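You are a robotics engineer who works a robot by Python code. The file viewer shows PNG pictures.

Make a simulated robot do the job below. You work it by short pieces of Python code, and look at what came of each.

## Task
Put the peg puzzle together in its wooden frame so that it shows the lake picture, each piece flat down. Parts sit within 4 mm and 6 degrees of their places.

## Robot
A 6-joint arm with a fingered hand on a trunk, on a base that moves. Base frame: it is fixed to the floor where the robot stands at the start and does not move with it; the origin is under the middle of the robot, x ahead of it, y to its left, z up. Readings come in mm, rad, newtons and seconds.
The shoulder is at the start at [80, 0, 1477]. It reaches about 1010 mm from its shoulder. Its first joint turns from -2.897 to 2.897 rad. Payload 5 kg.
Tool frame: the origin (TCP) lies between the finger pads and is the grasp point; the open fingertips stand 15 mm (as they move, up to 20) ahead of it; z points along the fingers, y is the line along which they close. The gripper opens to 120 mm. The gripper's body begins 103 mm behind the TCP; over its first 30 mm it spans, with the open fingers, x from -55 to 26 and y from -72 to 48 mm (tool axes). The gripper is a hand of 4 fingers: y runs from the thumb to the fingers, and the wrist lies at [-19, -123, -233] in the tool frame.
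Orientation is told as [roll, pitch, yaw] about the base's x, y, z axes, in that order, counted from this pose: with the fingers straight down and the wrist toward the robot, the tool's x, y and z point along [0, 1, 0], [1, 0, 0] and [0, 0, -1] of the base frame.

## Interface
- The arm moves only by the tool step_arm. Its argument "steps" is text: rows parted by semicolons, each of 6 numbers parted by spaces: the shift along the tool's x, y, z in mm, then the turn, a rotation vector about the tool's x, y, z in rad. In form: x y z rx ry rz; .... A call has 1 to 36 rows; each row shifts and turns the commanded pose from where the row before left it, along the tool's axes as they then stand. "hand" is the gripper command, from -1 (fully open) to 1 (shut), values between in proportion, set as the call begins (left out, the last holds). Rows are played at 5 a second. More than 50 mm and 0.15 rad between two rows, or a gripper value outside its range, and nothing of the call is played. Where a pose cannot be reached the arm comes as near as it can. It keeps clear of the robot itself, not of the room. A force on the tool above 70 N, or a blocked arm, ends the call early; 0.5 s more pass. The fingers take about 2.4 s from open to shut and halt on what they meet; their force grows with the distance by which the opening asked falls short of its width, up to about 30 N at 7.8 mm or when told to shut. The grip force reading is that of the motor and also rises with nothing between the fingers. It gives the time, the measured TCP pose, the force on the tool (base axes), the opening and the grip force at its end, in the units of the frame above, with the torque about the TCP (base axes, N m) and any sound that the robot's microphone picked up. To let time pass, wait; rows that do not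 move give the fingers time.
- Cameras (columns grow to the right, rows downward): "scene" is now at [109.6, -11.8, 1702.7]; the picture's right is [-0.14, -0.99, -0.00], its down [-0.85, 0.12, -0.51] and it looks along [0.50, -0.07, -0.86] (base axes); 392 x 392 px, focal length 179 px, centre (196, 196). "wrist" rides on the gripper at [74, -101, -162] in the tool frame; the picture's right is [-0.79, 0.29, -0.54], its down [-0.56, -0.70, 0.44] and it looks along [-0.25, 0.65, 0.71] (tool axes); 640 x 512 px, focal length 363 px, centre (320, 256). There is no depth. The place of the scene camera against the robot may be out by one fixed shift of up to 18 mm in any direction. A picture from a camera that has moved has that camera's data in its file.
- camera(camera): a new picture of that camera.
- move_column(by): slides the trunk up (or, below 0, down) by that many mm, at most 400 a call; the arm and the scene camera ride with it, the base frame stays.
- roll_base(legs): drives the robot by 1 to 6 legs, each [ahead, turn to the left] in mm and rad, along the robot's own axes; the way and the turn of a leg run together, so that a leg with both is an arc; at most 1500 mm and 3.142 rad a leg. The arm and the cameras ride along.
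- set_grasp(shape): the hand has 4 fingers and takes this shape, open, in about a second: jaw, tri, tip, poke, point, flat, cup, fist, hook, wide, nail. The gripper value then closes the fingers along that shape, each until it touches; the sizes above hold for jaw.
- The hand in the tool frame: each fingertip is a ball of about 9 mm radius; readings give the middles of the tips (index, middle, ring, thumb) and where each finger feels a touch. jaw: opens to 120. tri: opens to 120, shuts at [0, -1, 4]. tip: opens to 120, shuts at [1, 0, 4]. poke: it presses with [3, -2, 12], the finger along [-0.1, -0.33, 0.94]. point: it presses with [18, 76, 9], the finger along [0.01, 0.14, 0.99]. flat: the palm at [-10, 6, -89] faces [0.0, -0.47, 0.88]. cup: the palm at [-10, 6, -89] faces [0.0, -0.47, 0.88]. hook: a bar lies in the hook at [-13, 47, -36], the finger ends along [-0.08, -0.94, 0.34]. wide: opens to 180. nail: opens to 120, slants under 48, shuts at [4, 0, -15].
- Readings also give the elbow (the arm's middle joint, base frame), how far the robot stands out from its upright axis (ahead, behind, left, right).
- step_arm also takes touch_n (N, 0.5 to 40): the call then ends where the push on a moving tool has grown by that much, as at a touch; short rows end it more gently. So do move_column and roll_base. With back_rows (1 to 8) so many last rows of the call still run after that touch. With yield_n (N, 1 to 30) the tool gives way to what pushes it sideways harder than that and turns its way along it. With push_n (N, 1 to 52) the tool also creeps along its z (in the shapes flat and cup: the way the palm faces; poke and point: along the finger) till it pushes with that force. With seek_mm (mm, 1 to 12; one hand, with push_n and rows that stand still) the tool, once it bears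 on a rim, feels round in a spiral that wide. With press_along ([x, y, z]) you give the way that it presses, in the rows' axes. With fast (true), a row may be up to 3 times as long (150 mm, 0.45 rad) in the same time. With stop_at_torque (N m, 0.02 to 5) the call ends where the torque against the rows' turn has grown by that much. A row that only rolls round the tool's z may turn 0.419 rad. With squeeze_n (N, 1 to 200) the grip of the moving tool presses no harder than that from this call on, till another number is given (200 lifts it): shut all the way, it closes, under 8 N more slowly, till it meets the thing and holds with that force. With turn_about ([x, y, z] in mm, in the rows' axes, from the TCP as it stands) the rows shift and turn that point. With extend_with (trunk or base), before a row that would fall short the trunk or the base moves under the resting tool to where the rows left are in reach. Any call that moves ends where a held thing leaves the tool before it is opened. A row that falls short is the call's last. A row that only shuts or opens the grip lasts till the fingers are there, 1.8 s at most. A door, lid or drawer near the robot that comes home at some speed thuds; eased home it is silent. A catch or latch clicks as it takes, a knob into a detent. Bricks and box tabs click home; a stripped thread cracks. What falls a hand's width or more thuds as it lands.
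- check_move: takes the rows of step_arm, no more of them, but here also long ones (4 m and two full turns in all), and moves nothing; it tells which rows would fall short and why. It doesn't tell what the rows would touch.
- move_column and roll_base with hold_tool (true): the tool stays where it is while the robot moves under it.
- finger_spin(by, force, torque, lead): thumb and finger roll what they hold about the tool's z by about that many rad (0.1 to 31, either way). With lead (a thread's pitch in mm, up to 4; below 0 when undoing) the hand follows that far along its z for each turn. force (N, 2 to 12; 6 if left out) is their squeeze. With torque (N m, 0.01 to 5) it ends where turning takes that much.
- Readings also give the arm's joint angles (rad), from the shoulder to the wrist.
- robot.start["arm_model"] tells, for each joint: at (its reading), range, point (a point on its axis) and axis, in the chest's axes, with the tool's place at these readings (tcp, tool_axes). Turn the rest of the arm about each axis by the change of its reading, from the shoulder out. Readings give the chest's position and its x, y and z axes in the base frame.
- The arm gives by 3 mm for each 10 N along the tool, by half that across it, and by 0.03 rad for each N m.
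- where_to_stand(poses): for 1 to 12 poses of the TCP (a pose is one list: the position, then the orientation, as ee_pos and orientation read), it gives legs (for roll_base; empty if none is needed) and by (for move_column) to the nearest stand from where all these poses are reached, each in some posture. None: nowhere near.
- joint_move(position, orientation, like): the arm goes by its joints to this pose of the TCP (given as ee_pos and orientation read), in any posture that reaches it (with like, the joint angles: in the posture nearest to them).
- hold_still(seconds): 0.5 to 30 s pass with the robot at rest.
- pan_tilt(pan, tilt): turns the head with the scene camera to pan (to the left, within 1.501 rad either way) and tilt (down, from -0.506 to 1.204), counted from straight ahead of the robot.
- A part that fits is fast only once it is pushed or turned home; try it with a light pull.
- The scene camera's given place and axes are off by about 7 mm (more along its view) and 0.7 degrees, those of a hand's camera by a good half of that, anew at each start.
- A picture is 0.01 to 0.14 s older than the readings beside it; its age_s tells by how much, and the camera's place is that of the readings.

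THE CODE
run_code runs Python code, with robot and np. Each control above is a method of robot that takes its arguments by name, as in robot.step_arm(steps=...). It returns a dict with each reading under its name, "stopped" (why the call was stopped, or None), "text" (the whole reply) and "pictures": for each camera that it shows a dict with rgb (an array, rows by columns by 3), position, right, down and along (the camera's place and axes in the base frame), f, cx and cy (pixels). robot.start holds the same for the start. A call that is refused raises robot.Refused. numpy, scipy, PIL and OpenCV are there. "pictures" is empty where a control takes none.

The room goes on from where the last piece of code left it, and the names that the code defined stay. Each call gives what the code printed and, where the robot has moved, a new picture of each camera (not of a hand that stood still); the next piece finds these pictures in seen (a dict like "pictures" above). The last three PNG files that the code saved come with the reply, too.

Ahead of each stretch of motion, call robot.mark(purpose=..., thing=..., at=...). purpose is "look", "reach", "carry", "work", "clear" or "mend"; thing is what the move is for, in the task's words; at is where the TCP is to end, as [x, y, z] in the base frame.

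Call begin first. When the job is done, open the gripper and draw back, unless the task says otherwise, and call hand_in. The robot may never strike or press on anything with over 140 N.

Request:
begin()

```text
The code runs in /workdir/runs/start0.
time: 0.0
ee_pos: [509.8, -545.9, 1060.8]
orientation: [0.001, -0.001, -0.001]
ft_force: [0.9, 0.1, 0.1]
moment: [0.02, -0.01, 0.03]
opening: 119.7
grip_force: 0.3
shape: jaw
fingertips: [[7.4, 67.7, 4.7], [-13.4, 68.8, 4.8], [-36.6, 69.6, 0.3], [-0.2, -69.3, 2.0]]
joint angles: [1.075, 0.77, 0.0, 1.154, 0.557, -1.578, -0.972]
elbow: [228.3, -271.8, 1211.8]
trunk travel left (down, up): [-756.0, 84.0]
robot x, y, heading: [-1.3, -3.8, -0.0]
stands out: [601.0, 296.0, 338.0, 620.0]
chest position: [-0.2, -0.2, 1476.5]
chest axes: [[1.0, 0.0, -0.0001], [0.0, 1.0, 0.0002], [0.0001, -0.0002, 1.0]]
head pan, tilt: [-0.143, 1.04]
at 0 s; pictures: scene, wrist
```

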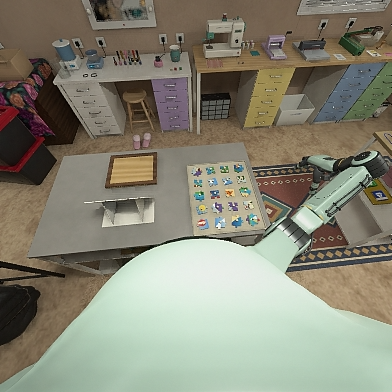

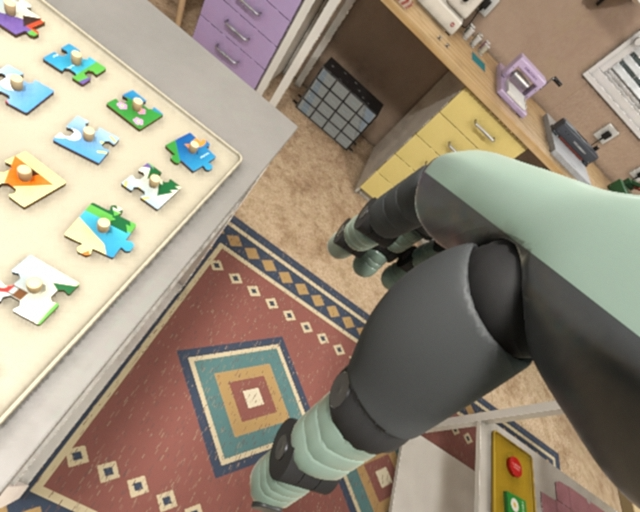

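```python
import pprint
from PIL import Image
s=robot.start
print({k:v for k,v in s.items() if k not in('pictures','text')})
for c,p in s['pictures'].items():
    print(c,{k:v for k,v in p.items() if k!='rgb'})
im=Image.fromarray(s['pictures']['scene']['rgb'])
im.crop((20,120,290,290)).resize((1350,850),Image.LANCZOS).save('a.png')
Image.fromarray(s['pictures']['wrist']['rgb']).crop((0,0,300,360)).resize((1050,1260),Image.LANCZOS).save('b.png')
```

```text
{'stopped': None, 'time': 0.0, 'ee_pos': [509.8, -545.9, 1060.8], 'orientation': [0.001, -0.001, -0.001], 'ft_force': [0.9, 0.1, 0.1], 'moment': [0.02, -0.01, 0.03], 'opening': 119.7, 'grip_force': 0.3, 'shape': 'jaw', 'fingertips': [[7.4, 67.7, 4.7], [-13.4, 68.8, 4.8], [-36.6, 69.6, 0.3], [-0.2, -69.3, 2.0]], 'joint angles': [1.075, 0.77, 0.0, 1.154, 0.557, -1.578, -0.972], 'elbow': [228.3, -271.8, 1211.8], 'trunk travel left (down, up)': [-756.0, 84.0], 'robot x, y, heading': [-1.3, -3.8, -0.0], 'stands out': [601.0, 296.0, 338.0, 620.0], 'chest position': [-0.2, -0.2, 1476.5], 'chest axes': [[1.0, 0.0, -0.0001], [0.0, 1.0, 0.0002], [0.0001, -0.0002, 1.0]], 'head pan, tilt': [-0.143, 1.04], 'arm_model': {'at': [1.07495, 0.76986, 0.0, 1.15296, 0.55763, -1.57743, -0.97128], 'range': [[-2.86234, 2.86234], [-1.15192, 2.16421], [0.0, 0.0], [0.03491, 2.56563], [-2.86234, 2.86234], [-2.00713, 2.00713], [-3.00197, 3.00197]], 'point': [[79.9, 0.3, 105.1], [79.9, 0.3, 0.1], [120.3, -74.5, -87.6], [228.0, -273.4, -265.2], [282.9, -375.0, -264.1], [386.1, -565.8, -184.3], [428.2, -565.8, -240.2]], 'axis': [[0.0001, -0.0002, -1.0], [-0.8796, -0.4758, 0.0], [0.0, 0.0, 0.0], [-0.8796, -0.4758, 0.0], [0.4466, -0.8256, 0.345], [-0.6595, -0.5643, -0.4966], [0.6017, -0.0002, -0.7987]], 'slides': [False, False, False, False, False, False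, False], 'tcp': [509.0, -546.4, -417.3], 'tool_axes': [[0.0001, 1.0, -0.0002], [1.0, -0.0001, -0.0002], [-0.0002, -0.0002, -1.0]]}}
scene {'position': array([ 109.6,  -11.8, 1702.7]), 'right': array([-1.428e-01, -9.897e-01, -2.000e-04]), 'down': array([-0.8536,  0.1233, -0.5062]), 'along': array([ 0.501 , -0.0721, -0.8624]), 'f': 178.6, 'cx': 196.0, 'cy': 196.0, 'age_s': 0.032}
wrist {'position': array([ 408.6, -473.8, 1220.9]), 'right': array([ 0.2884, -0.7901,  0.5409]), 'down': array([-0.7009, -0.559 , -0.4429]), 'along': array([ 0.6523, -0.2513, -0.7151]), 'f': 363.3, 'cx': 320.0, 'cy': 256.0, 'age_s': 0.025}
at 0 s; pictures: a.png, b.png
```

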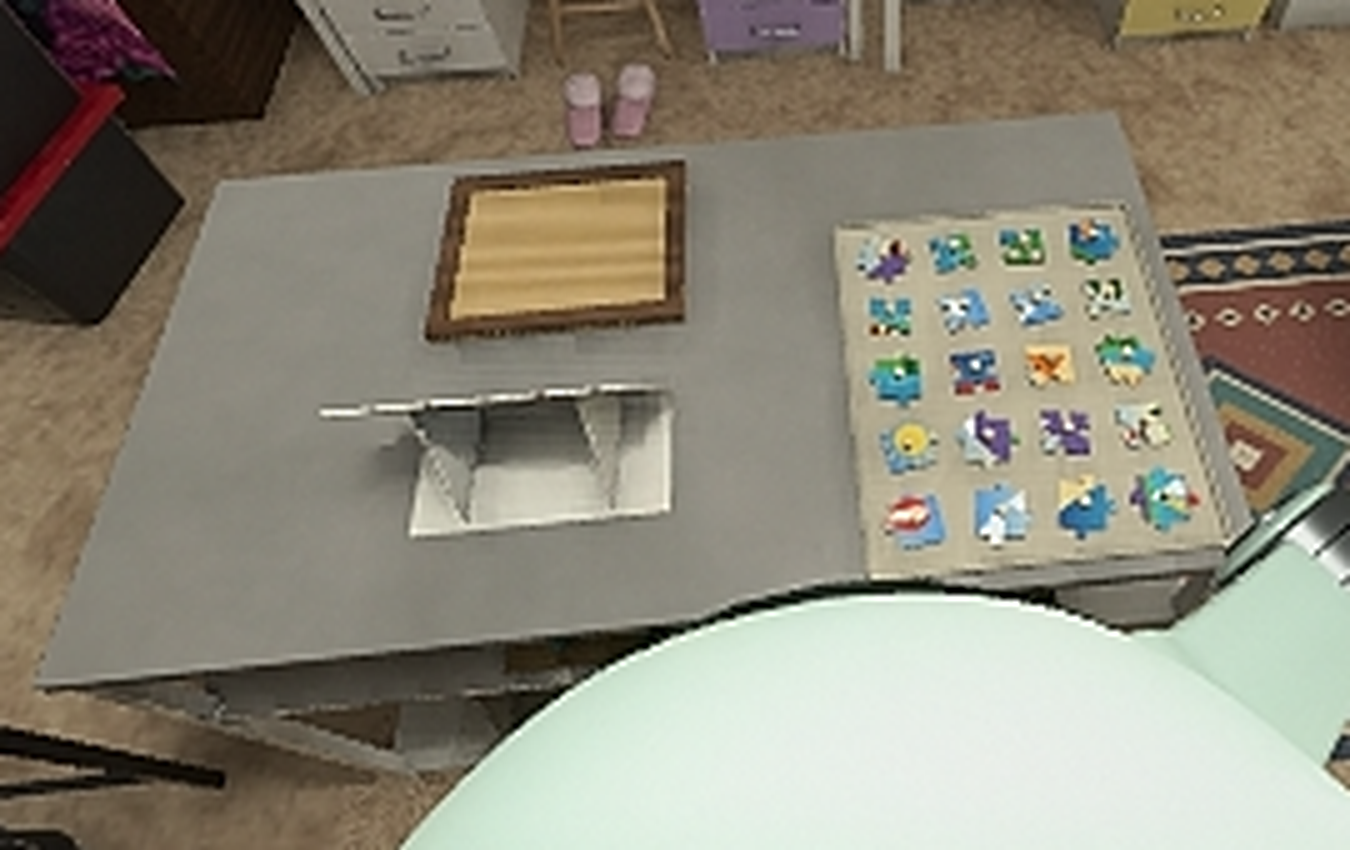

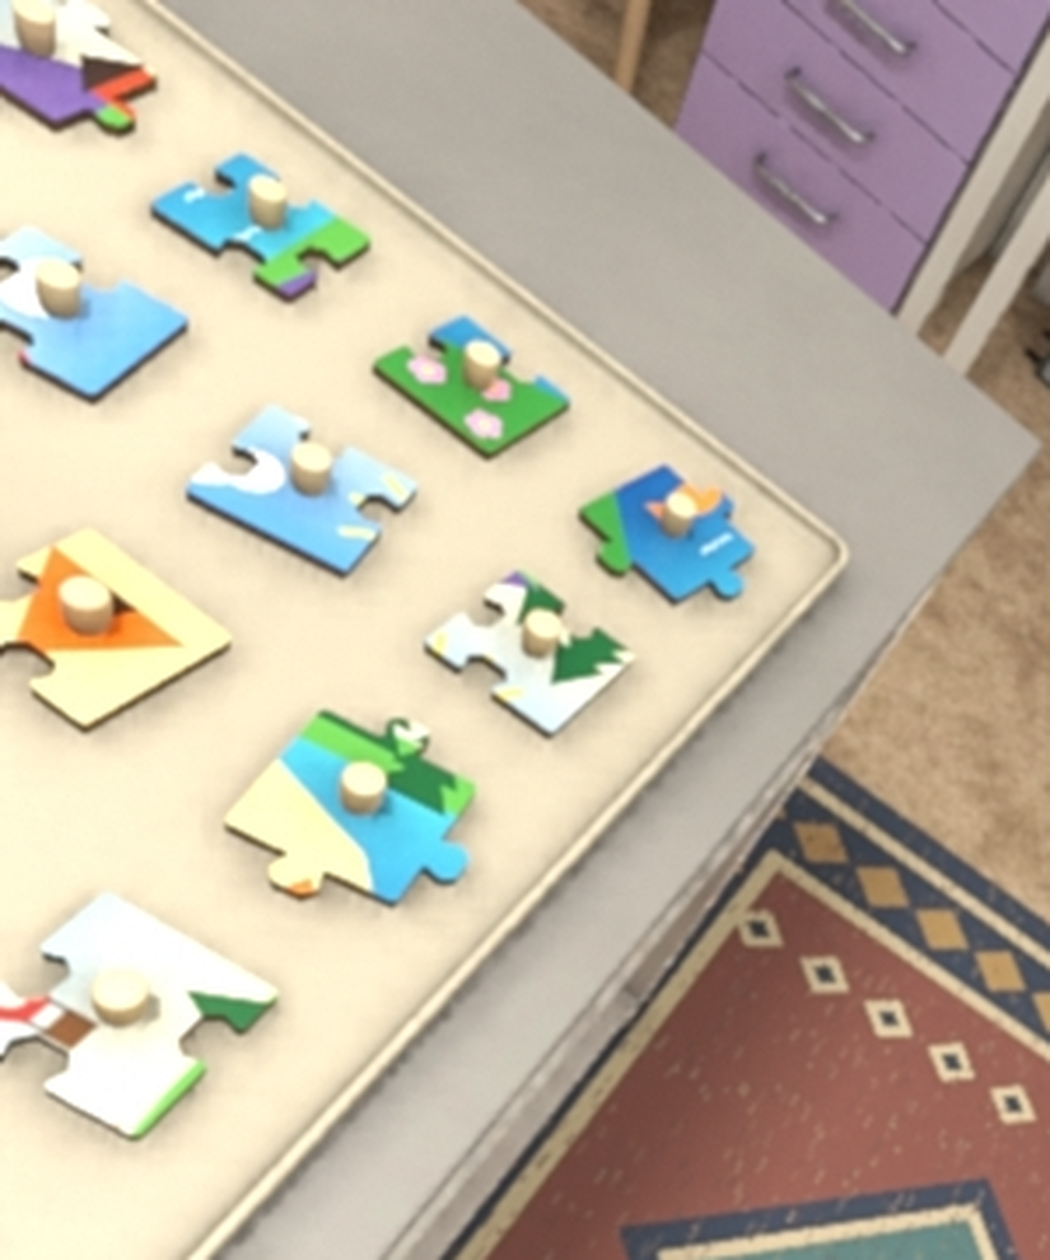

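```python
import cv2, time
from scipy.spatial.transform import Rotation as Rot
np.set_printoptions(precision=3,suppress=True,linewidth=160)
def ray(p,u,v):
    d=np.array(p['along'])+np.array(p['right'])*(u-p['cx'])/p['f']+np.array(p['down'])*(v-p['cy'])/p['f']
    return np.array(p['position'],float),d/np.linalg.norm(d)
def onz(p,u,v,z):
    o,d=ray(p,u,v); return o+d*(z-o[2])/d[2]
def proj(p,X):
    X=np.asarray(X,float)-np.array(p['position'])
    zz=X@np.array(p['along'])
    return np.stack([p['cx']+p['f']*(X@np.array(p['right']))/zz,p['cy']+p['f']*(X@np.array(p['down']))/zz],-1)
def tri(rs):
    A=np.zeros((3,3));b=np.zeros(3)
    for o,d in rs:
        M=np.eye(3)-np.outer(d,d);A+=M;b+=M@o
    X=np.linalg.solve(A,b)
    return X,[np.linalg.norm(np.cross(X-o,d)) for o,d in rs]
S0=s['pictures']['scene'];W0=s['pictures']['wrist']
sc=lambda x,y:(20+x/5,120+y/5)
wc=lambda x,y:(x/3.5,y/3.5)
print(tri([ray(S0,*sc(1115,114)),ray(W0,*wc(1040,440))]))
print(tri([ray(S0,*sc(1125,205)),ray(W0,*wc(845,550))]))
print(tri([ray(S0,*sc(1050,365)),ray(W0,*wc(87,610))]))
print(tri([ray(S0,*sc(1124,355)),ray(W0,*wc(362,790))]))
```

```text
(array([1004.191, -472.873,  820.025]), [np.float64(3.6136744701925516), np.float64(3.6136744701924814)])
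(array([ 831.81 , -433.789,  831.121]), [np.float64(3.1242880434436198), np.float64(3.124288043443413)])
(array([ 617.462, -282.088,  826.01 ]), [np.float64(5.819611306584187), np.float64(5.819611306584294)])
(array([ 616.061, -369.651,  826.85 ]), [np.float64(4.163546247734739), np.float64(4.16354624773485)])
at 0 s; pictures: none, as the robot has not moved
```

```python
z=815
for n,(x,y) in dict(t_fl=(220,183),t_fr=(1115,114),t_nl=(37,686),t_nr=(1250,545),fr_fl=(455,177),fr_fr=(686,161),fr_nr=(685,320),fr_nl=(426,339),
 in_fl=(470,195),in_fr=(667,180),in_nr=(665,298),in_nl=(450,320),tr_fl=(835,225),tr_fr=(1125,205),tr_nr=(1230,545),tr_nl=(868,577),st_nl=(410,537),st_nr=(670,511),st_fr=(672,393),st_fl=(420,412)).items():
    print(n,onz(S0,*sc(x,y),z))
for zz in (815,900,950,1000,1050): print(zz,onz(S0,*sc(320,412),zz),onz(S0,*sc(640,385),zz))
im.crop((70,180,170,240)).resize((1400,840),Image.BICUBIC).save('a.png')
im.resize((1176,1176),Image.BICUBIC).save('b.png')
```

```text
t_fl [1049.654  735.855  815.   ]
t_fr [1004.803 -472.415  815.   ]
t_nl [403.857 763.417 815.   ]
t_nr [ 373.411 -438.358  815.   ]
fr_fl [1016.037  428.814  815.   ]
fr_fr [1001.081  123.684  815.   ]
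fr_nr [741.378 133.657 815.   ]
fr_nl [757.916 438.263 815.   ]
in_fl [980.846 406.306 815.   ]
in_fr [970.343 149.804 815.   ]
in_nr [777.399 156.694 815.   ]
in_nl [781.693 412.794 815.   ]
tr_fl [861.863 -61.803 815.   ]
tr_fr [ 841.272 -439.56   815.   ]
tr_nr [ 376.382 -417.778  815.   ]
tr_nl [396.315 -40.598 815.   ]
st_nl [507.202 427.223 815.   ]
st_nr [497.584 157.595 815.   ]
st_fr [642.221 151.73  815.   ]
st_fl [658.058 433.978 815.   ]
815 [674.196 545.735 815.   ] [658.114 187.844 815.   ]
900 [620.134 492.349 900.   ] [605.592 168.727 900.   ]
950 [588.333 460.946 950.   ] [574.697 157.482 950.   ]
1000 [ 556.532  429.543 1000.   ] [ 543.802  146.237 1000.   ]
1050 [ 524.731  398.139 1050.   ] [ 512.906  134.992 1050.   ]
at 0 s; pictures: a.png, b.png
```

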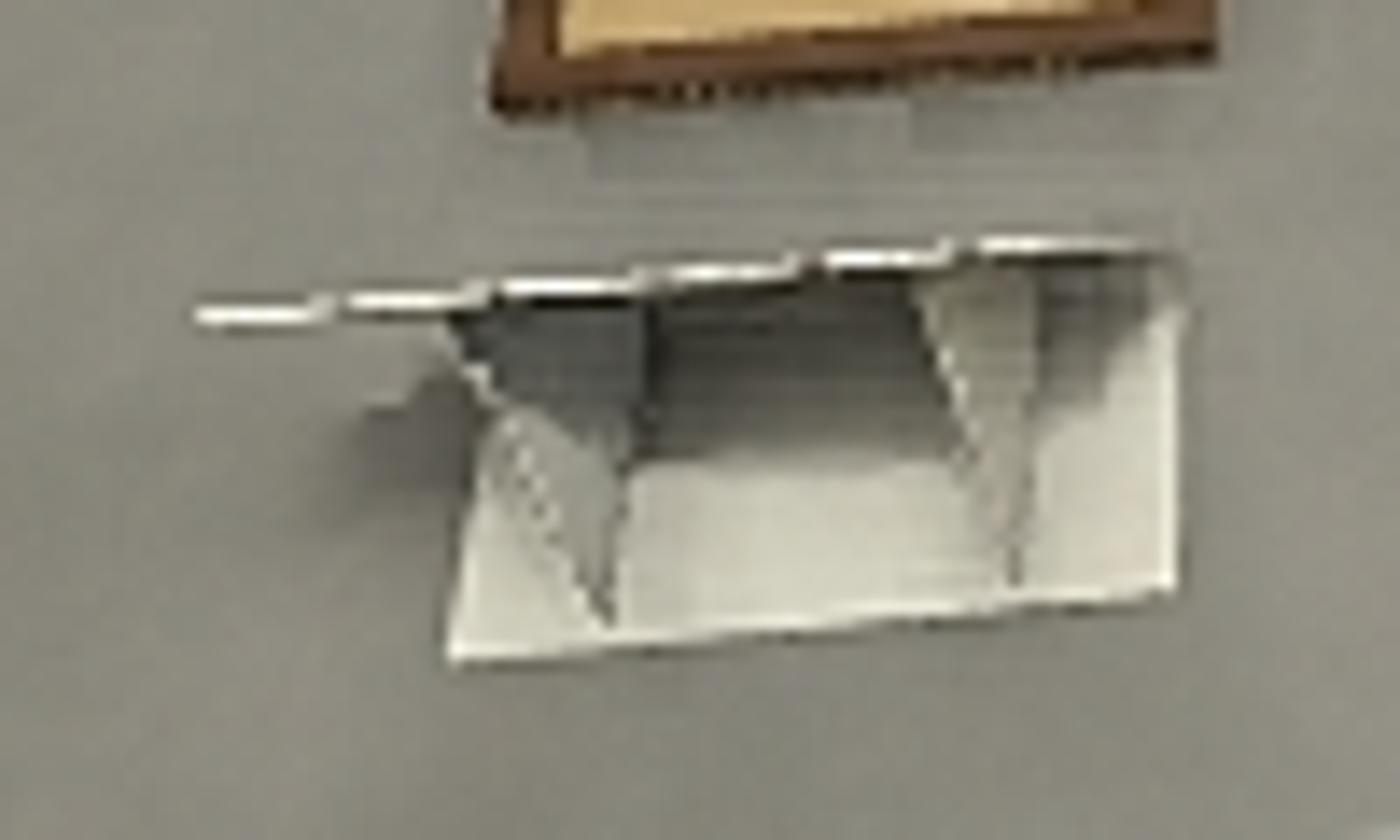

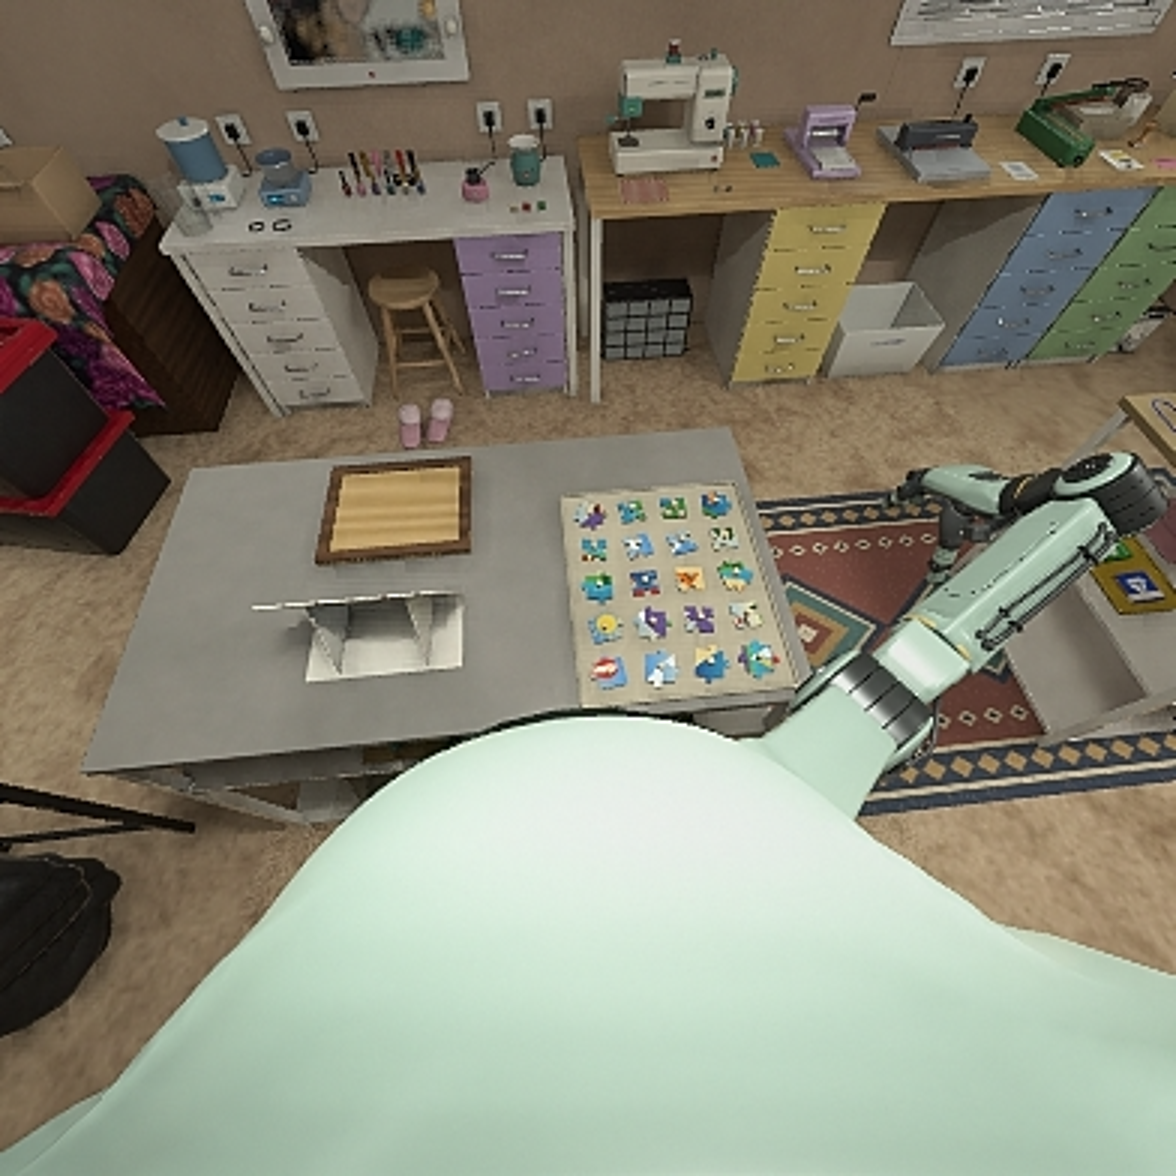

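```python
def ortho(p,x0,x1,y0,y1,z,res=4,interp=cv2.INTER_CUBIC):
    # image: up=+x, left=+y
    xs=x1-(np.arange(int((x1-x0)*res))+.5)/res; ys=y1-(np.arange(int((y1-y0)*res))+.5)/res
    X,Y=np.meshgrid(xs,ys,indexing='ij')
    uv=proj(p,np.stack([X,Y,np.full_like(X,z)],-1)).astype(np.float32)
    return cv2.remap(p['rgb'],uv[...,0]-.5,uv[...,1]-.5,interp)
Image.fromarray(ortho(W0,450,880,-460,-60,820,3)).save('a.png')
Image.fromarray(ortho(S0,350,1080,-500,800,818,1.1)).save('b.png')
AM=s['arm_model']
J=[0,1,3,4,5,6]
q0=np.array(AM['at']);PT=np.array(AM['point']);AX=np.array(AM['axis']);RG=np.array(AM['range'])
for i in J: AX[i]/=np.linalg.norm(AX[i])
T0=np.array(AM['tcp']);R0=np.array(AM['tool_axes']).T
def fk(q,full=False):
    R=np.eye(3);t=np.zeros(3);pts=[];axs=[]
    for i in J:
        pts.append(R@PT[i]+t);axs.append(R@AX[i])
        Ri=Rot.from_rotvec(AX[i]*(q[i]-q0[i])).as_matrix()
        t=t+R@(PT[i]-Ri@PT[i]);R=R@Ri
    if full: return R@T0+t,R@R0,np.array(pts),np.array(axs)
    return R@T0+t,R@R0
print(fk(np.zeros(7),True))
RD=np.array([[0,1,0],[1,0,0],[0,0,-1.]]).T
print(robot.where_to_stand(poses=[[955,380,835,0,0,0.3],[955,180,835,0,0,0.2],[800,380,835,0,0,0.3]]))
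print(robot.where_to_stand(poses=[[955,380,835,0,0,0.3],[955,180,835,0,0,0.2],[800,-380,835,0,0,-0.5],[440,-100,835,0,0,0]]))
```

```text
(array([   37.868,    19.571, -1006.959]), array([[-0.   ,  0.799, -0.602],
       [ 1.   , -0.   , -0.   ],
       [-0.   , -0.602, -0.799]]), array([[  79.9  ,    0.3  ,  105.1  ],
       [  79.887,    0.28 ,    0.1  ],
       [ 118.623,    0.244, -406.998],
       [  79.823,    0.171, -515.775],
       [  79.902,    0.156, -746.909],
       [  79.888,    0.15 , -816.889]]), array([[ 0., -0., -1.],
       [ 0., -1.,  0.],
       [ 0., -1.,  0.],
       [ 0., -0., -1.],
       [ 0., -1.,  0.],
       [ 0., -0., -1.]]))
{'stopped': None, 'text': 'legs: [[0.0, 1.107], [167.7, 0.0], [0.0, -1.107]]\nby: -400.0', 'legs': [[0.0, 1.107], [167.7, 0.0], [0.0, -1.107]], 'by': -400.0, 'pictures': {}}
{'stopped': None, 'text': 'legs: None\nby: None', 'legs': None, 'by': None, 'pictures': {}}
at 0 s; pictures: scene, wrist, a.png, b.png
```

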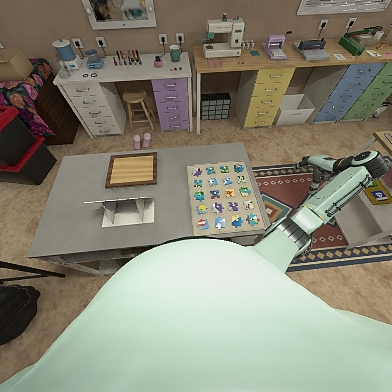

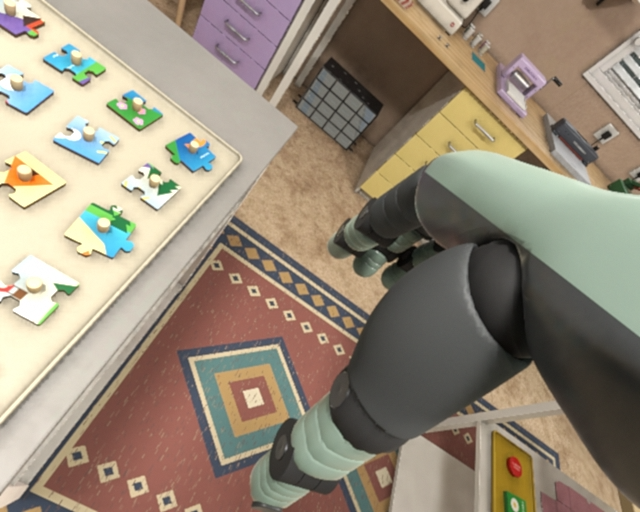

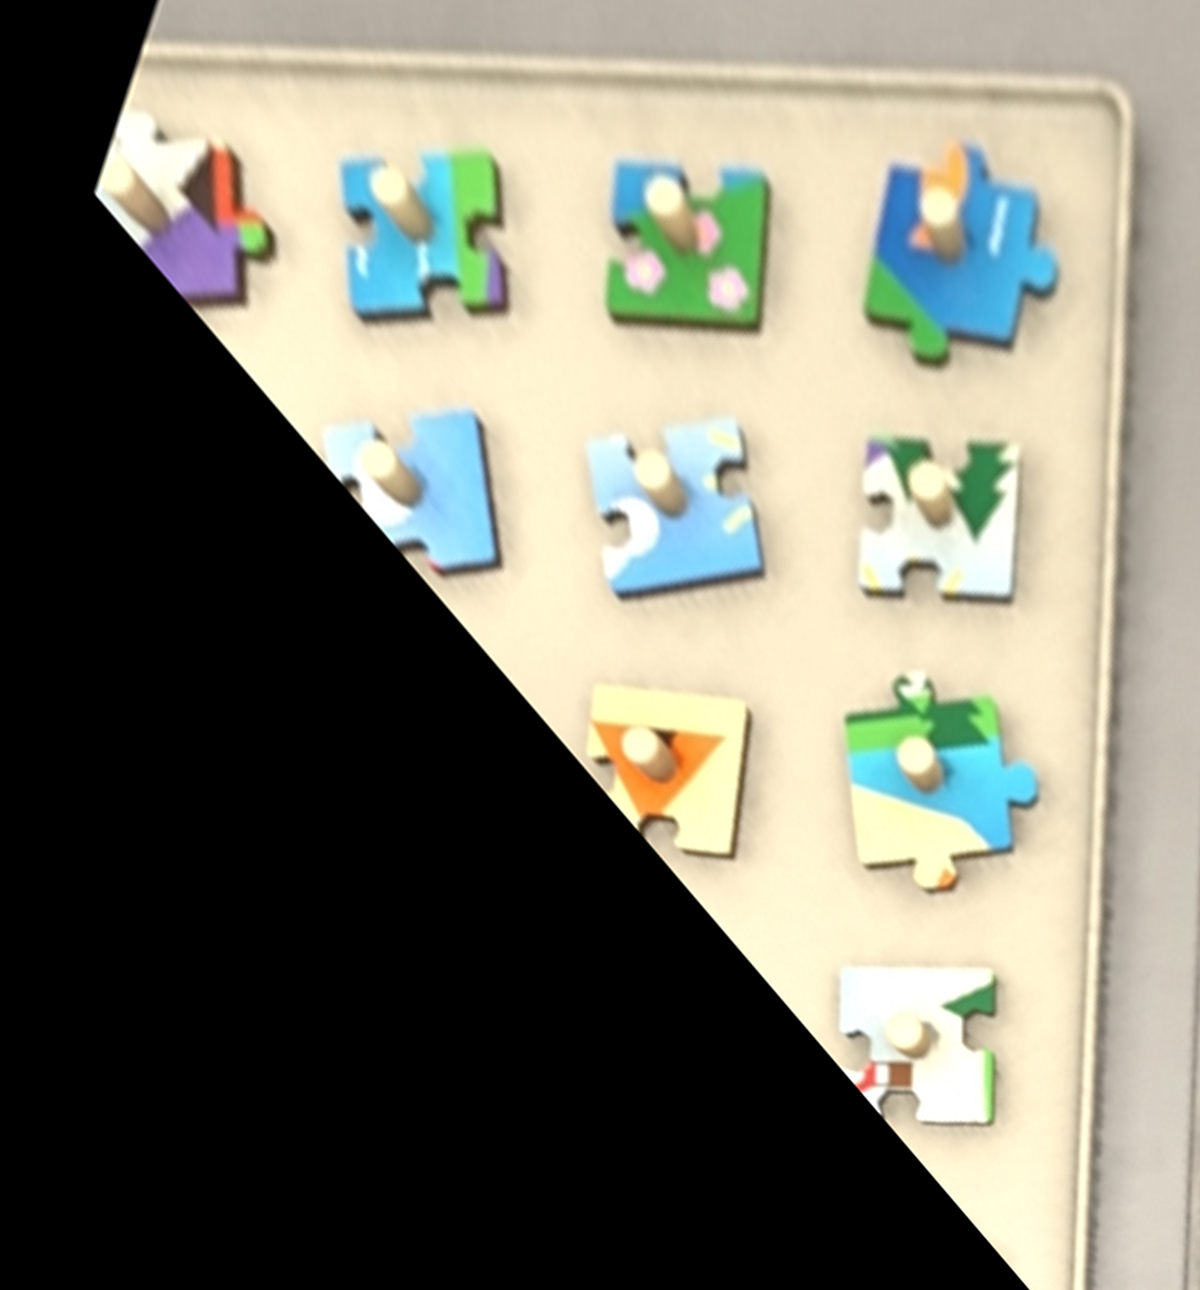

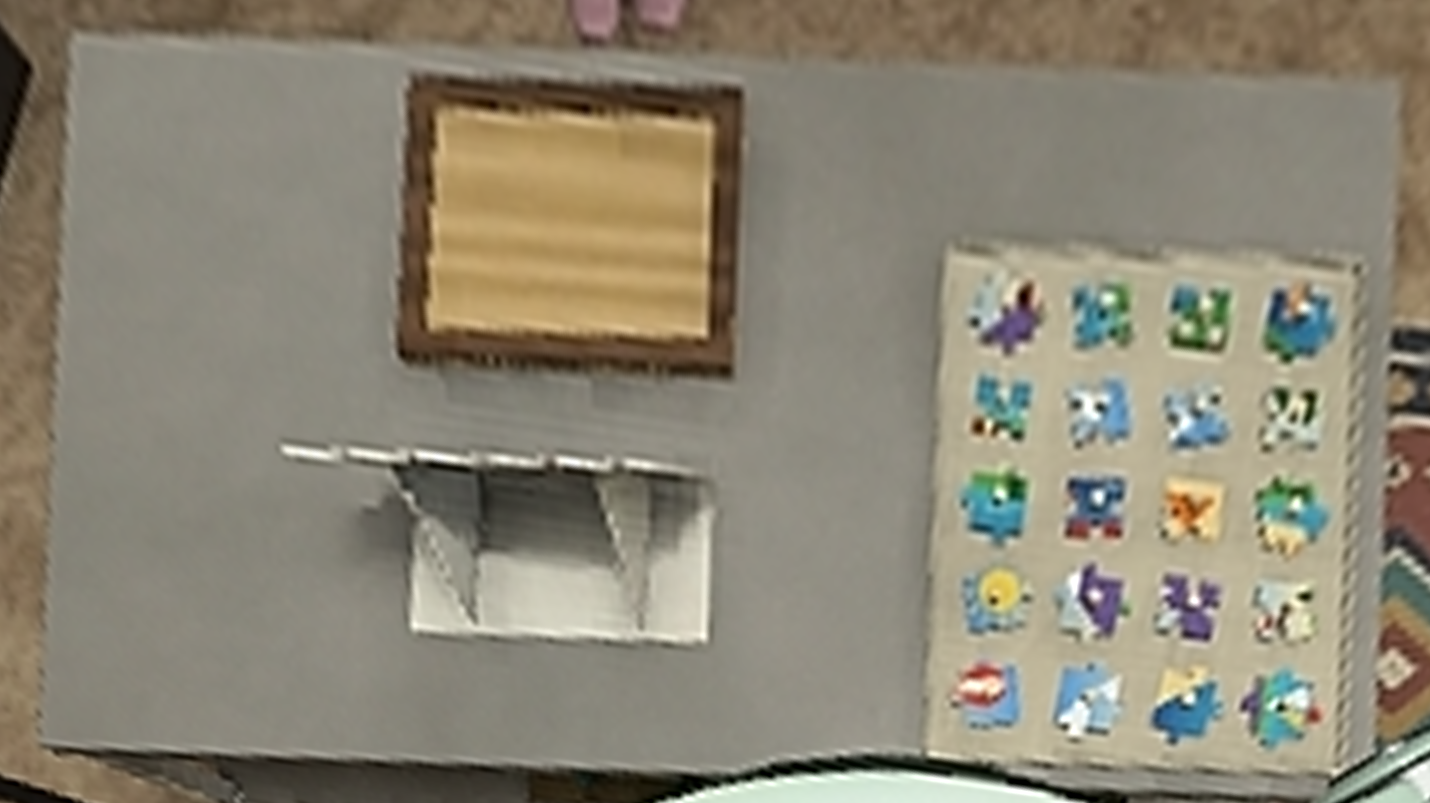

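```python
from PIL import ImageDraw
def grid(img,x0,x1,y0,y1,res,step):
    I=Image.fromarray(img);d=ImageDraw.Draw(I)
    for x in range(int(np.ceil(x0/step)*step),int(x1),step):
        d.line([(0,(x1-x)*res),(I.width,(x1-x)*res)],fill=(255,255,0));d.text((2,(x1-x)*res),str(x),fill=(255,255,255))
    for y in range(int(np.ceil(y0/step)*step),int(y1),step):
        d.line([((y1-y)*res,0),((y1-y)*res,I.height)],fill=(255,255,0));d.text(((y1-y)*res+2,2),str(y),fill=(255,255,255))
    return I
grid(ortho(S0,-300,3000,-2600,2400,0,.28),-300,3000,-2600,2400,.28,500).save('a.png')
grid(ortho(W0,-300,3000,-2600,500,0,.33),-300,3000,-2600,500,.33,500).save('b.png')
```

```text
at 0 s; pictures: a.png, b.png
```

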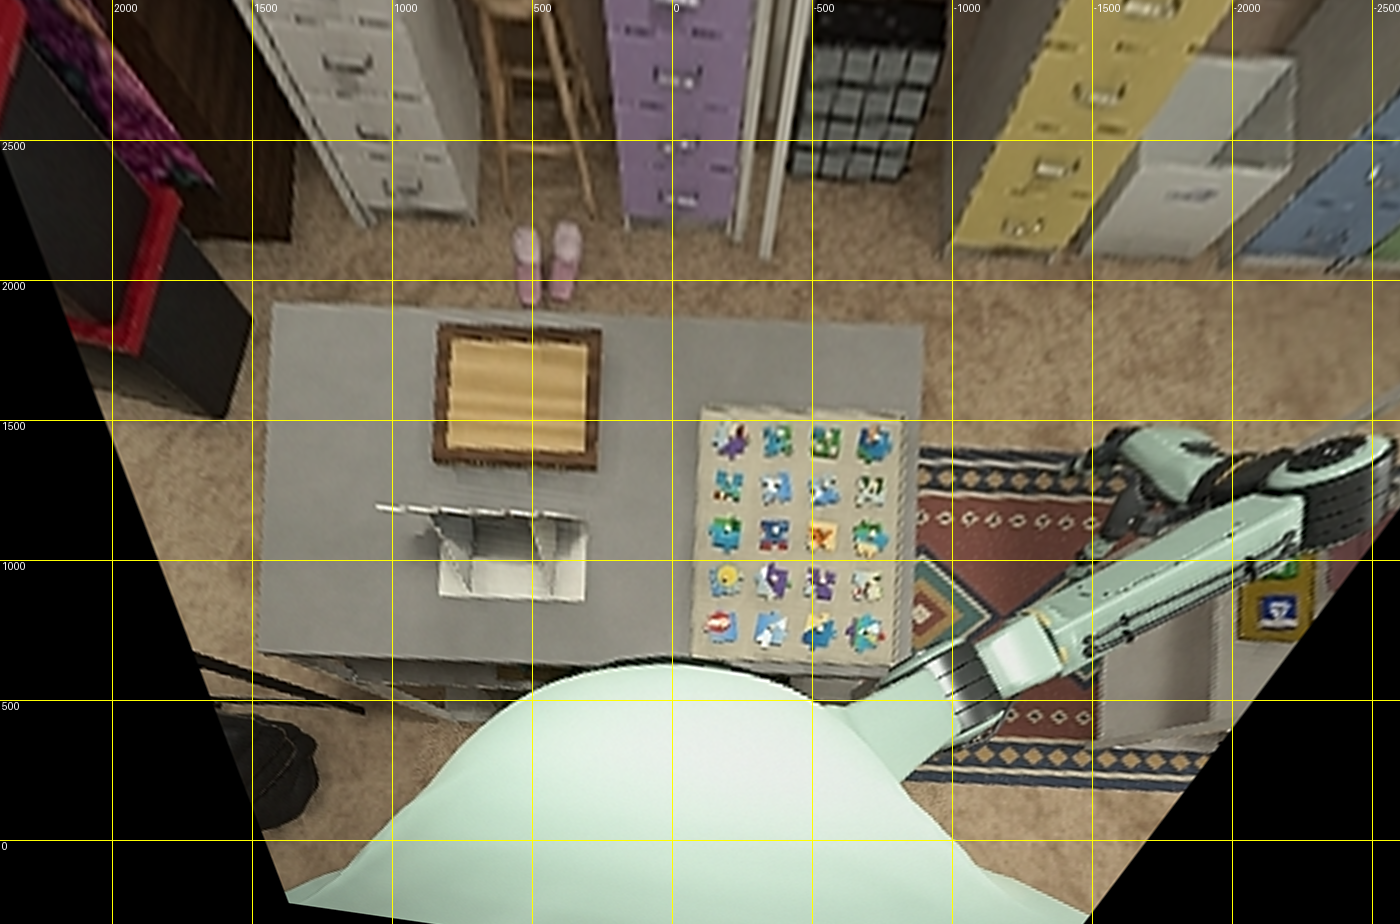

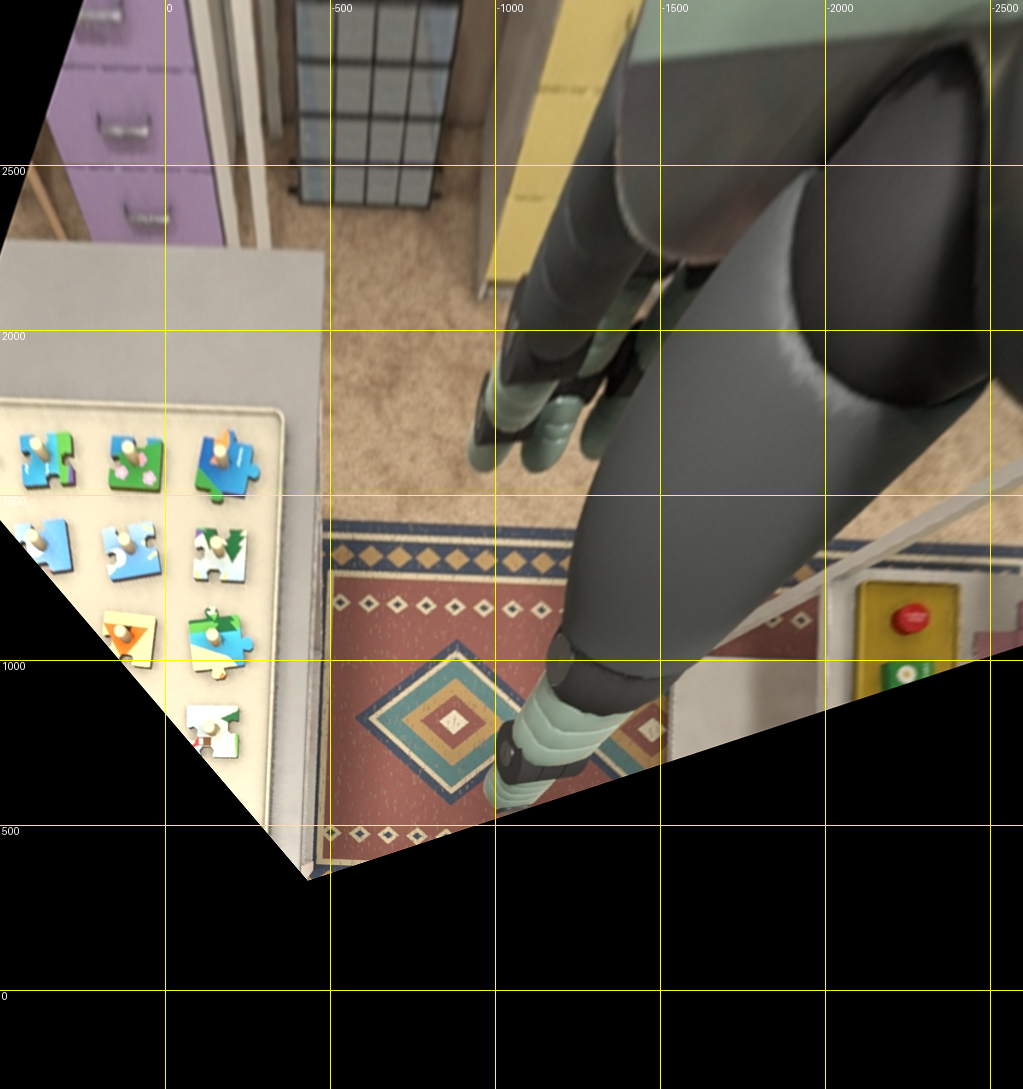

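```python
def snap(cam,n=1):
    ps=[robot.camera(camera=cam)['pictures'][cam] for _ in range(n)]
    p=dict(ps[-1]);p['rgb']=np.clip(np.mean([q['rgb'].astype(float) for q in ps],0)+.5,0,255).astype(np.uint8)
    return p
S0a=snap('scene',6);W0a=snap('wrist',4)
print({k:v for k,v in S0a.items() if k!='rgb'})
Image.fromarray(ortho(S0a,370,870,-450,-30,820,2.6,cv2.INTER_LANCZOS4)).save('a.png')
```

```text
{'position': array([ 109.6,  -11.8, 1702.7]), 'right': array([-0.143, -0.99 , -0.   ]), 'down': array([-0.854,  0.123, -0.506]), 'along': array([ 0.501, -0.072, -0.862]), 'f': 178.6, 'cx': 196.0, 'cy': 196.0, 'age_s': 0.032}
at 0 s; pictures: a.png
```

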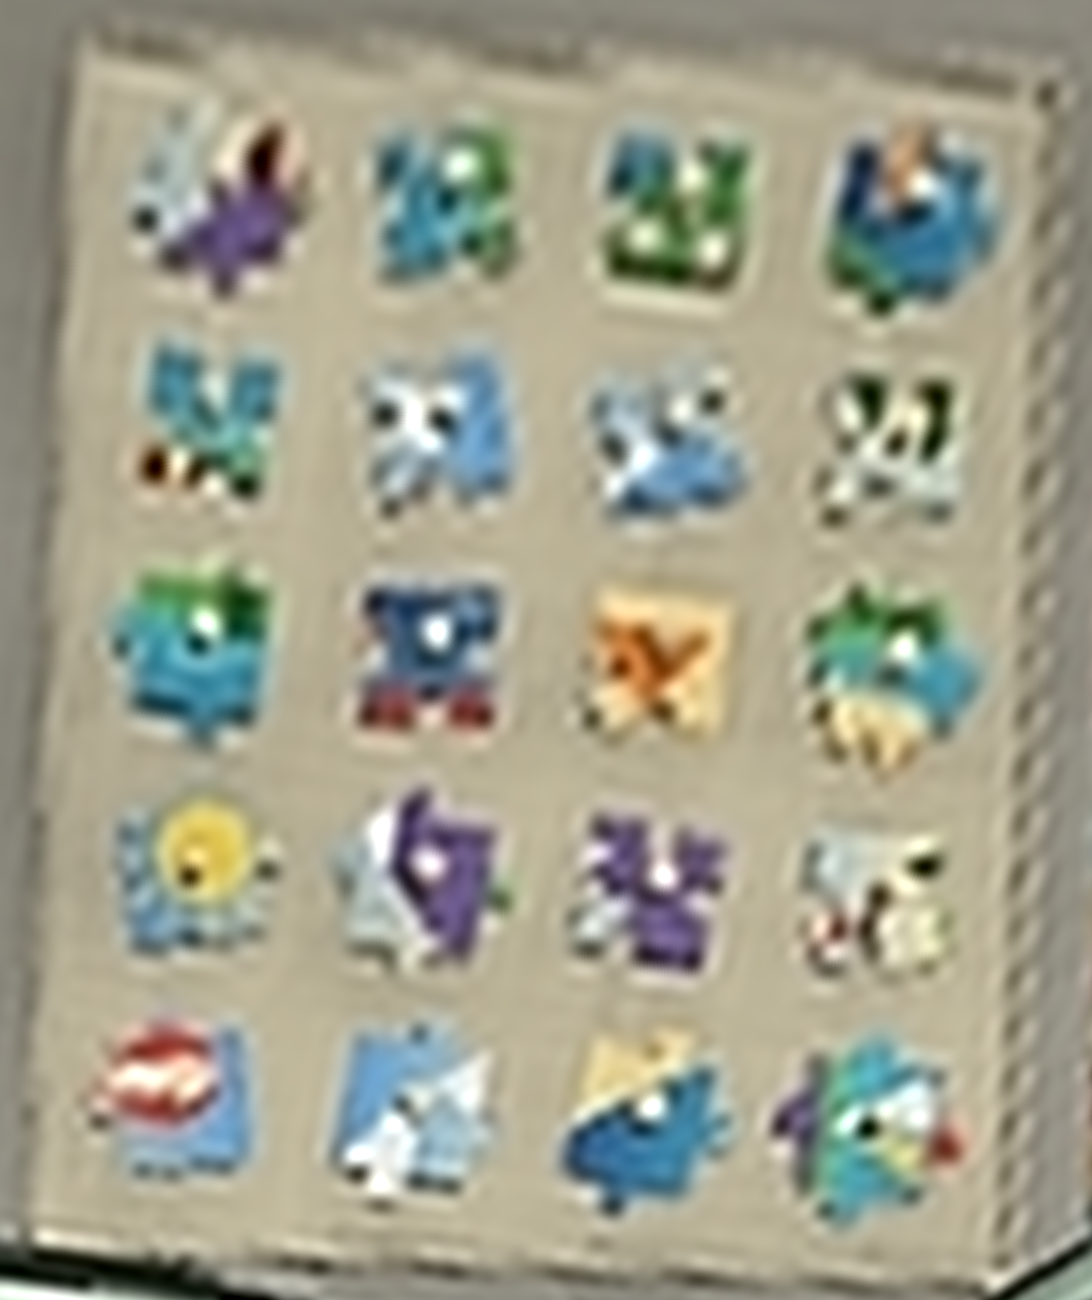

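```python
_,Rz0,P0z,_=fk(np.zeros(7),True); Tz0=fk(np.zeros(7))[0]
SH=np.array([79.9,0.2,0.1]); E0=P0z[2]-SH; W0z=P0z[4]-SH
L1=np.hypot(E0[0],E0[2]);F0=W0z-E0;L2=np.hypot(F0[0],F0[2])
a1=np.arctan2(E0[0],-E0[2]);a2=np.arctan2(F0[0],-F0[2])
WT=Rz0.T@(P0z[4]-Tz0);print(L1,L2,a1,a2,WT)
def Rz(a):
    a=np.asarray(a,float);c,s_=np.cos(a),np.sin(a);o=np.zeros_like(a);l=o+1
    return np.stack([np.stack([c,-s_,o],-1),np.stack([s_,c,o],-1),np.stack([o,o,l],-1)],-2)
def Ry(a):
    a=np.asarray(a,float);c,s_=np.cos(a),np.sin(a);o=np.zeros_like(a);l=o+1
    return np.stack([np.stack([c,o,s_],-1),np.stack([o,l,o],-1),np.stack([-s_,o,c],-1)],-2)
def Rx(a):
    a=np.asarray(a,float);c,s_=np.cos(a),np.sin(a);o=np.zeros_like(a);l=o+1
    return np.stack([np.stack([l,o,o],-1),np.stack([o,c,-s_],-1),np.stack([o,s_,c],-1)],-2)
def Rtool(yaw,tilt=0,pitch=0): return Rz(yaw)@Ry(np.zeros_like(yaw)+pitch)@Rx(np.zeros_like(yaw)+tilt)@RD
def ik(p,R,stand):
    # stand: x,y,heading,chest z ; returns q(6), wrist distance, elbow (world), wrist (world)
    Hh=Rz(stand[2]);c=np.array([stand[0],stand[1],stand[3]])
    ww=p+R@WT
    w=(ww-c)@Hh-SH; Rc=Hh.T@R
    az=np.arctan2(w[...,1],w[...,0]);r=np.hypot(w[...,0],w[...,1]);D=np.hypot(r,w[...,2])
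    Dc=np.minimum(D,L1+L2-1e-3)
    phi=np.arctan2(r,-w[...,2])
    al=np.arccos(np.clip((L1**2+Dc**2-L2**2)/(2*L1*Dc),-1,1));be=np.arccos(np.clip((L2**2+Dc**2-L1**2)/(2*L2*Dc),-1,1))
    q2=phi-al-a1;q4=phi+be-a2-q2
    Rf=Rz(az)@Ry(-(q2+q4))
    M=np.swapaxes(Rf,-1,-2)@Rc@Rz0.T
    # M=Rz(-q5)Ry(-q6)Rz(-q7), q6<0
    b=np.arccos(np.clip(M[...,2,2],-1,1));a=np.arctan2(M[...,1,2],M[...,0,2]);g=np.arctan2(M[...,2,1],-M[...,2,0])
    el=np.stack([L1*np.sin(phi-al)*np.cos(az),L1*np.sin(phi-al)*np.sin(az),-L1*np.cos(phi-al)],-1)+SH
    return np.stack([-az,q2,q4,-a,-b,-g],-1),D,el@Hh.T+c,ww
print(ik(np.array(s['ee_pos']),Rtool(0.),(0,0,0,1477)))
TA=np.radians(-1.9)
ex=np.array([np.cos(TA),np.sin(TA),0]);ey=np.array([-np.sin(TA),np.cos(TA),0])
FC=np.array([877,281,838.]);TC=np.array([613,-240,838.])
PL={(0,0):((1,3),90),(0,1):((2,1),-90),(0,2):((3,4),180),(0,3):((3,3),-90),(1,0):((2,3),0),(1,1):((0,3),-90),(1,2):((0,1),0),(1,3):((1,0),0),
(2,0):((2,4),180),(2,1):((3,2),0),(2,2):((3,0),0),(2,3):((2,0),180),(3,0):((0,0),90),(3,1):((1,1),90),(3,2):((1,2),90),(3,3):((1,4),90),
(4,0):((0,4),-90),(4,1):((0,2),90),(4,2):((3,1),-90),(4,3):((2,2),90)}
def traypos(k): return TC+ex*(2-k[0])*89+ey*(1.5-k[1])*89
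def cellpos(c): return FC+ex*(c[0]-1.5)*50+ey*(c[1]-2)*50   # picture upright from the far side
def marg(p,R,st):
    q,D,el,ww=ik(p,R,st)
    m=np.minimum.reduce([(742-D)/200,2.0-np.abs(q[...,4]),(2.86-np.abs(q[...,3])),(3.0-np.abs(q[...,5])),2.56-q[...,2],2.86-np.abs(q[...,0])])
    return m
YW=np.radians(np.arange(-180,180,5.))
def evalstand(st,tilts=(0,),keys=PL):
    out={}
    for k in keys:
        c,rot=PL[k];best=(-9,)
        for t in tilts:
            m=np.minimum(marg(traypos(k),Rtool(YW,t),st),marg(cellpos(c),Rtool(YW+np.radians(rot),t),st))
            i=m.argmax()
            if m[i]>best[0]:best=(round(m[i],2),round(np.degrees(YW[i])),round(np.degrees(t)))
        out[k]=best
    return out
for name,tl in (('no tilt',(0,)),('tilt20',np.radians([-20,0,20]))):
  for side in('far','near'):
    for y in (-300,-200,-100,0,100):
        row=[]
        for zc in (1100,1175,1250,1325,1400,1475):
            st=(1020+330+y*0.035,y,np.pi+TA,zc) if side=='far' else (385-330+y*.03,y,TA,zc)
            o=evalstand(st,tl);row.append(sum(v[0]>0 for v in o.values()))
        print(name,side,y,row)
```

```text
408.93566987427283 342.1089607573902 0.09483353346145913 -0.11342503909305943 [ -19.445 -122.939 -232.976]
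(array([ 1.074,  0.77 ,  1.155,  0.557, -1.579, -0.969]), np.float64(669.0842390411487), array([ 228.403, -273.402, 1211.927]), array([ 386.861, -565.345, 1293.776]))
no tilt far -300 [np.int64(7), np.int64(15), np.int64(15), np.int64(15), np.int64(11), np.int64(9)]
no tilt far -200 [np.int64(4), np.int64(17), np.int64(18), np.int64(15), np.int64(14), np.int64(11)]
no tilt far -100 [np.int64(1), np.int64(10), np.int64(17), np.int64(15), np.int64(15), np.int64(13)]
no tilt far 0 [np.int64(1), np.int64(5), np.int64(12), np.int64(13), np.int64(13), np.int64(11)]
no tilt far 100 [np.int64(0), np.int64(2), np.int64(11), np.int64(12), np.int64(12), np.int64(9)]
no tilt near -300 [np.int64(0), np.int64(0), np.int64(0), np.int64(0), np.int64(0), np.int64(0)]
no tilt near -200 [np.int64(1), np.int64(2), np.int64(3), np.int64(3), np.int64(1), np.int64(0)]
no tilt near -100 [np.int64(3), np.int64(4), np.int64(8), np.int64(7), np.int64(4), np.int64(1)]
no tilt near 0 [np.int64(4), np.int64(10), np.int64(13), np.int64(11), np.int64(7), np.int64(4)]
no tilt near 100 [np.int64(7), np.int64(13), np.int64(15), np.int64(13), np.int64(11), np.int64(7)]
tilt20 far -300 [np.int64(13), np.int64(16), np.int64(17), np.int64(16), np.int64(12), np.int64(10)]
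tilt20 far -200 [np.int64(12), np.int64(19), np.int64(18), np.int64(17), np.int64(14), np.int64(11)]
tilt20 far -100 [np.int64(3), np.int64(18), np.int64(19), np.int64(16), np.int64(15), np.int64(14)]
tilt20 far 0 [np.int64(2), np.int64(11), np.int64(14), np.int64(15), np.int64(15), np.int64(12)]
tilt20 far 100 [np.int64(0), np.int64(10), np.int64(12), np.int64(13), np.int64(13), np.int64(10)]
tilt20 near -300 [np.int64(2), np.int64(2), np.int64(3), np.int64(1), np.int64(0), np.int64(0)]
tilt20 near -200 [np.int64(3), np.int64(3), np.int64(5), np.int64(5), np.int64(2), np.int64(0)]
tilt20 near -100 [np.int64(5), np.int64(10), np.int64(12), np.int64(8), np.int64(5), np.int64(2)]
tilt20 near 0 [np.int64(7), np.int64(14), np.int64(15), np.int64(13), np.int64(9), np.int64(5)]
tilt20 near 100 [np.int64(11), np.int64(15), np.int64(15), np.int64(15), np.int64(12), np.int64(8)]
at 0 s; pictures: none, as the robot has not moved
```

```python
def bestall(xy,tl,zs=range(1075,1561,25)):
    res={}
    for zc in zs:
        o=evalstand((*xy,zc),tl)
        for k,v in o.items(): res.setdefault(k,[]).append((zc,*v))
    return res
for gap in (330,315):
  for y in (-220,-160,-100):
    for tl in ((0,),np.radians([-15,0,15])):
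        r=bestall((1020+gap+y*0.035,y,np.pi+TA),tl)
        print(gap,y,len(tl),[(k,float(max(v,key=lambda a:a[1])[1])) for k,v in r.items() if max(a[1] for a in v)<0.08])
r=bestall((1020+325-6,-170,np.pi+TA),(0,))
for k,v in r.items(): print(k,PL[k],[a[0] for a in v if a[1]>0.03][:1],[a[0] for a in v if a[1]>0.03][-1:],max(v,key=lambda a:a[1]))
```

```text
330 -220 1 [((3, 3), 0.06), ((4, 1), 0.05), ((4, 3), -0.05)]
330 -220 3 [((3, 3), 0.06), ((4, 3), -0.01)]
330 -160 1 [((4, 1), 0.03), ((4, 2), 0.06), ((4, 3), -0.17)]
330 -160 3 [((4, 3), -0.06)]
330 -100 1 [((3, 2), 0.07), ((3, 3), 0.03), ((4, 1), -0.03), ((4, 2), -0.0), ((4, 3), -0.27)]
330 -100 3 [((3, 3), 0.06), ((4, 1), 0.04), ((4, 3), -0.19)]
315 -220 1 [((4, 3), -0.02)]
315 -220 3 [((4, 3), 0.02)]
315 -160 1 [((4, 1), 0.05), ((4, 3), -0.15)]
315 -160 3 [((4, 3), -0.03)]
315 -100 1 [((3, 3), 0.06), ((4, 1), -0.01), ((4, 2), 0.06), ((4, 3), -0.24)]
315 -100 3 [((4, 1), 0.06), ((4, 3), -0.17)]
(0, 0) ((1, 3), 90) [1250] [1550] (1325, np.float64(0.2), 120, 0)
(0, 1) ((2, 1), -90) [1200] [1550] (1475, np.float64(0.82), -155, 0)
(0, 2) ((3, 4), 180) [1225] [1550] (1400, np.float64(0.47), -120, 0)
(0, 3) ((3, 3), -90) [1175] [1550] (1425, np.float64(0.79), -145, 0)
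(1, 0) ((2, 3), 0) [1150] [1550] (1400, np.float64(0.67), 150, 0)
(1, 1) ((0, 3), -90) [1150] [1550] (1350, np.float64(0.59), -160, 0)
(1, 2) ((0, 1), 0) [1150] [1550] (1400, np.float64(0.66), 165, 0)
(1, 3) ((1, 0), 0) [1175] [1550] (1425, np.float64(0.7), 170, 0)
(2, 0) ((2, 4), 180) [1150] [1475] (1325, np.float64(0.35), -120, 0)
(2, 1) ((3, 2), 0) [1150] [1550] (1375, np.float64(0.61), 145, 0)
(2, 2) ((3, 0), 0) [1200] [1550] (1375, np.float64(0.56), 155, 0)
(2, 3) ((2, 0), 180) [1200] [1525] (1350, np.float64(0.21), -105, 0)
(3, 0) ((0, 0), 90) [1150] [1450] (1350, np.float64(0.23), 130, 0)
(3, 1) ((1, 1), 90) [1175] [1450] (1350, np.float64(0.17), 130, 0)
(3, 2) ((1, 2), 90) [1175] [1400] (1350, np.float64(0.15), 140, 0)
(3, 3) ((1, 4), 90) [1125] [1225] (1175, np.float64(0.09), 125, 0)
(4, 0) ((0, 4), -90) [1075] [1300] (1125, np.float64(0.2), 175, 0)
(4, 1) ((0, 2), 90) [1250] [1250] (1250, np.float64(0.05), 150, 0)
(4, 2) ((3, 1), -90) [1175] [1250] (1200, np.float64(0.08), -165, 0)
(4, 3) ((2, 2), 90) [] [] (1325, np.float64(-0.14), -175, 0)
at 0 s; pictures: none, as the robot has not moved
```

```python
robot.mark(purpose="look",thing="the way round the table",at=[510,-546,1061])
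r=robot.pan_tilt(pan=-1.45,tilt=0.95);print(r['text'])
S1=snap('scene',3)
grid(ortho(S1,-2000,2500,-3000,500,0,.3),-2000,2500,-3000,500,.3,500).save('a.png')
Image.fromarray(S1['rgb']).resize((1176,1176),Image.BICUBIC).save('b.png')
```

```text
time: 1.9
ee_pos: [509.8, -545.9, 1060.8]
orientation: [0.001, -0.001, -0.001]
ft_force: [-0.3, 0.8, -0.4]
moment: [0.0, 0.01, 0.0]
opening: 119.7
grip_force: 0.0
shape: jaw
fingertips: [[7.4, 67.7, 4.7], [-13.4, 68.8, 4.8], [-36.6, 69.6, 0.3], [-0.2, -69.3, 2.0]]
joint angles: [1.075, 0.77, 0.0, 1.154, 0.557, -1.578, -0.97]
elbow: [228.3, -271.8, 1211.8]
trunk travel left (down, up): [-756.0, 84.0]
robot x, y, heading: [-1.3, -3.8, -0.0]
stands out: [601.0, 296.0, 338.0, 620.0]
chest position: [-0.2, -0.2, 1476.5]
chest axes: [[1.0, 0.0, 0.0], [0.0, 1.0, 0.0002], [0.0, -0.0002, 1.0]]
head pan, tilt: [-1.45, 0.948]
at 2 s; pictures: scene, wrist, a.png, b.png
```

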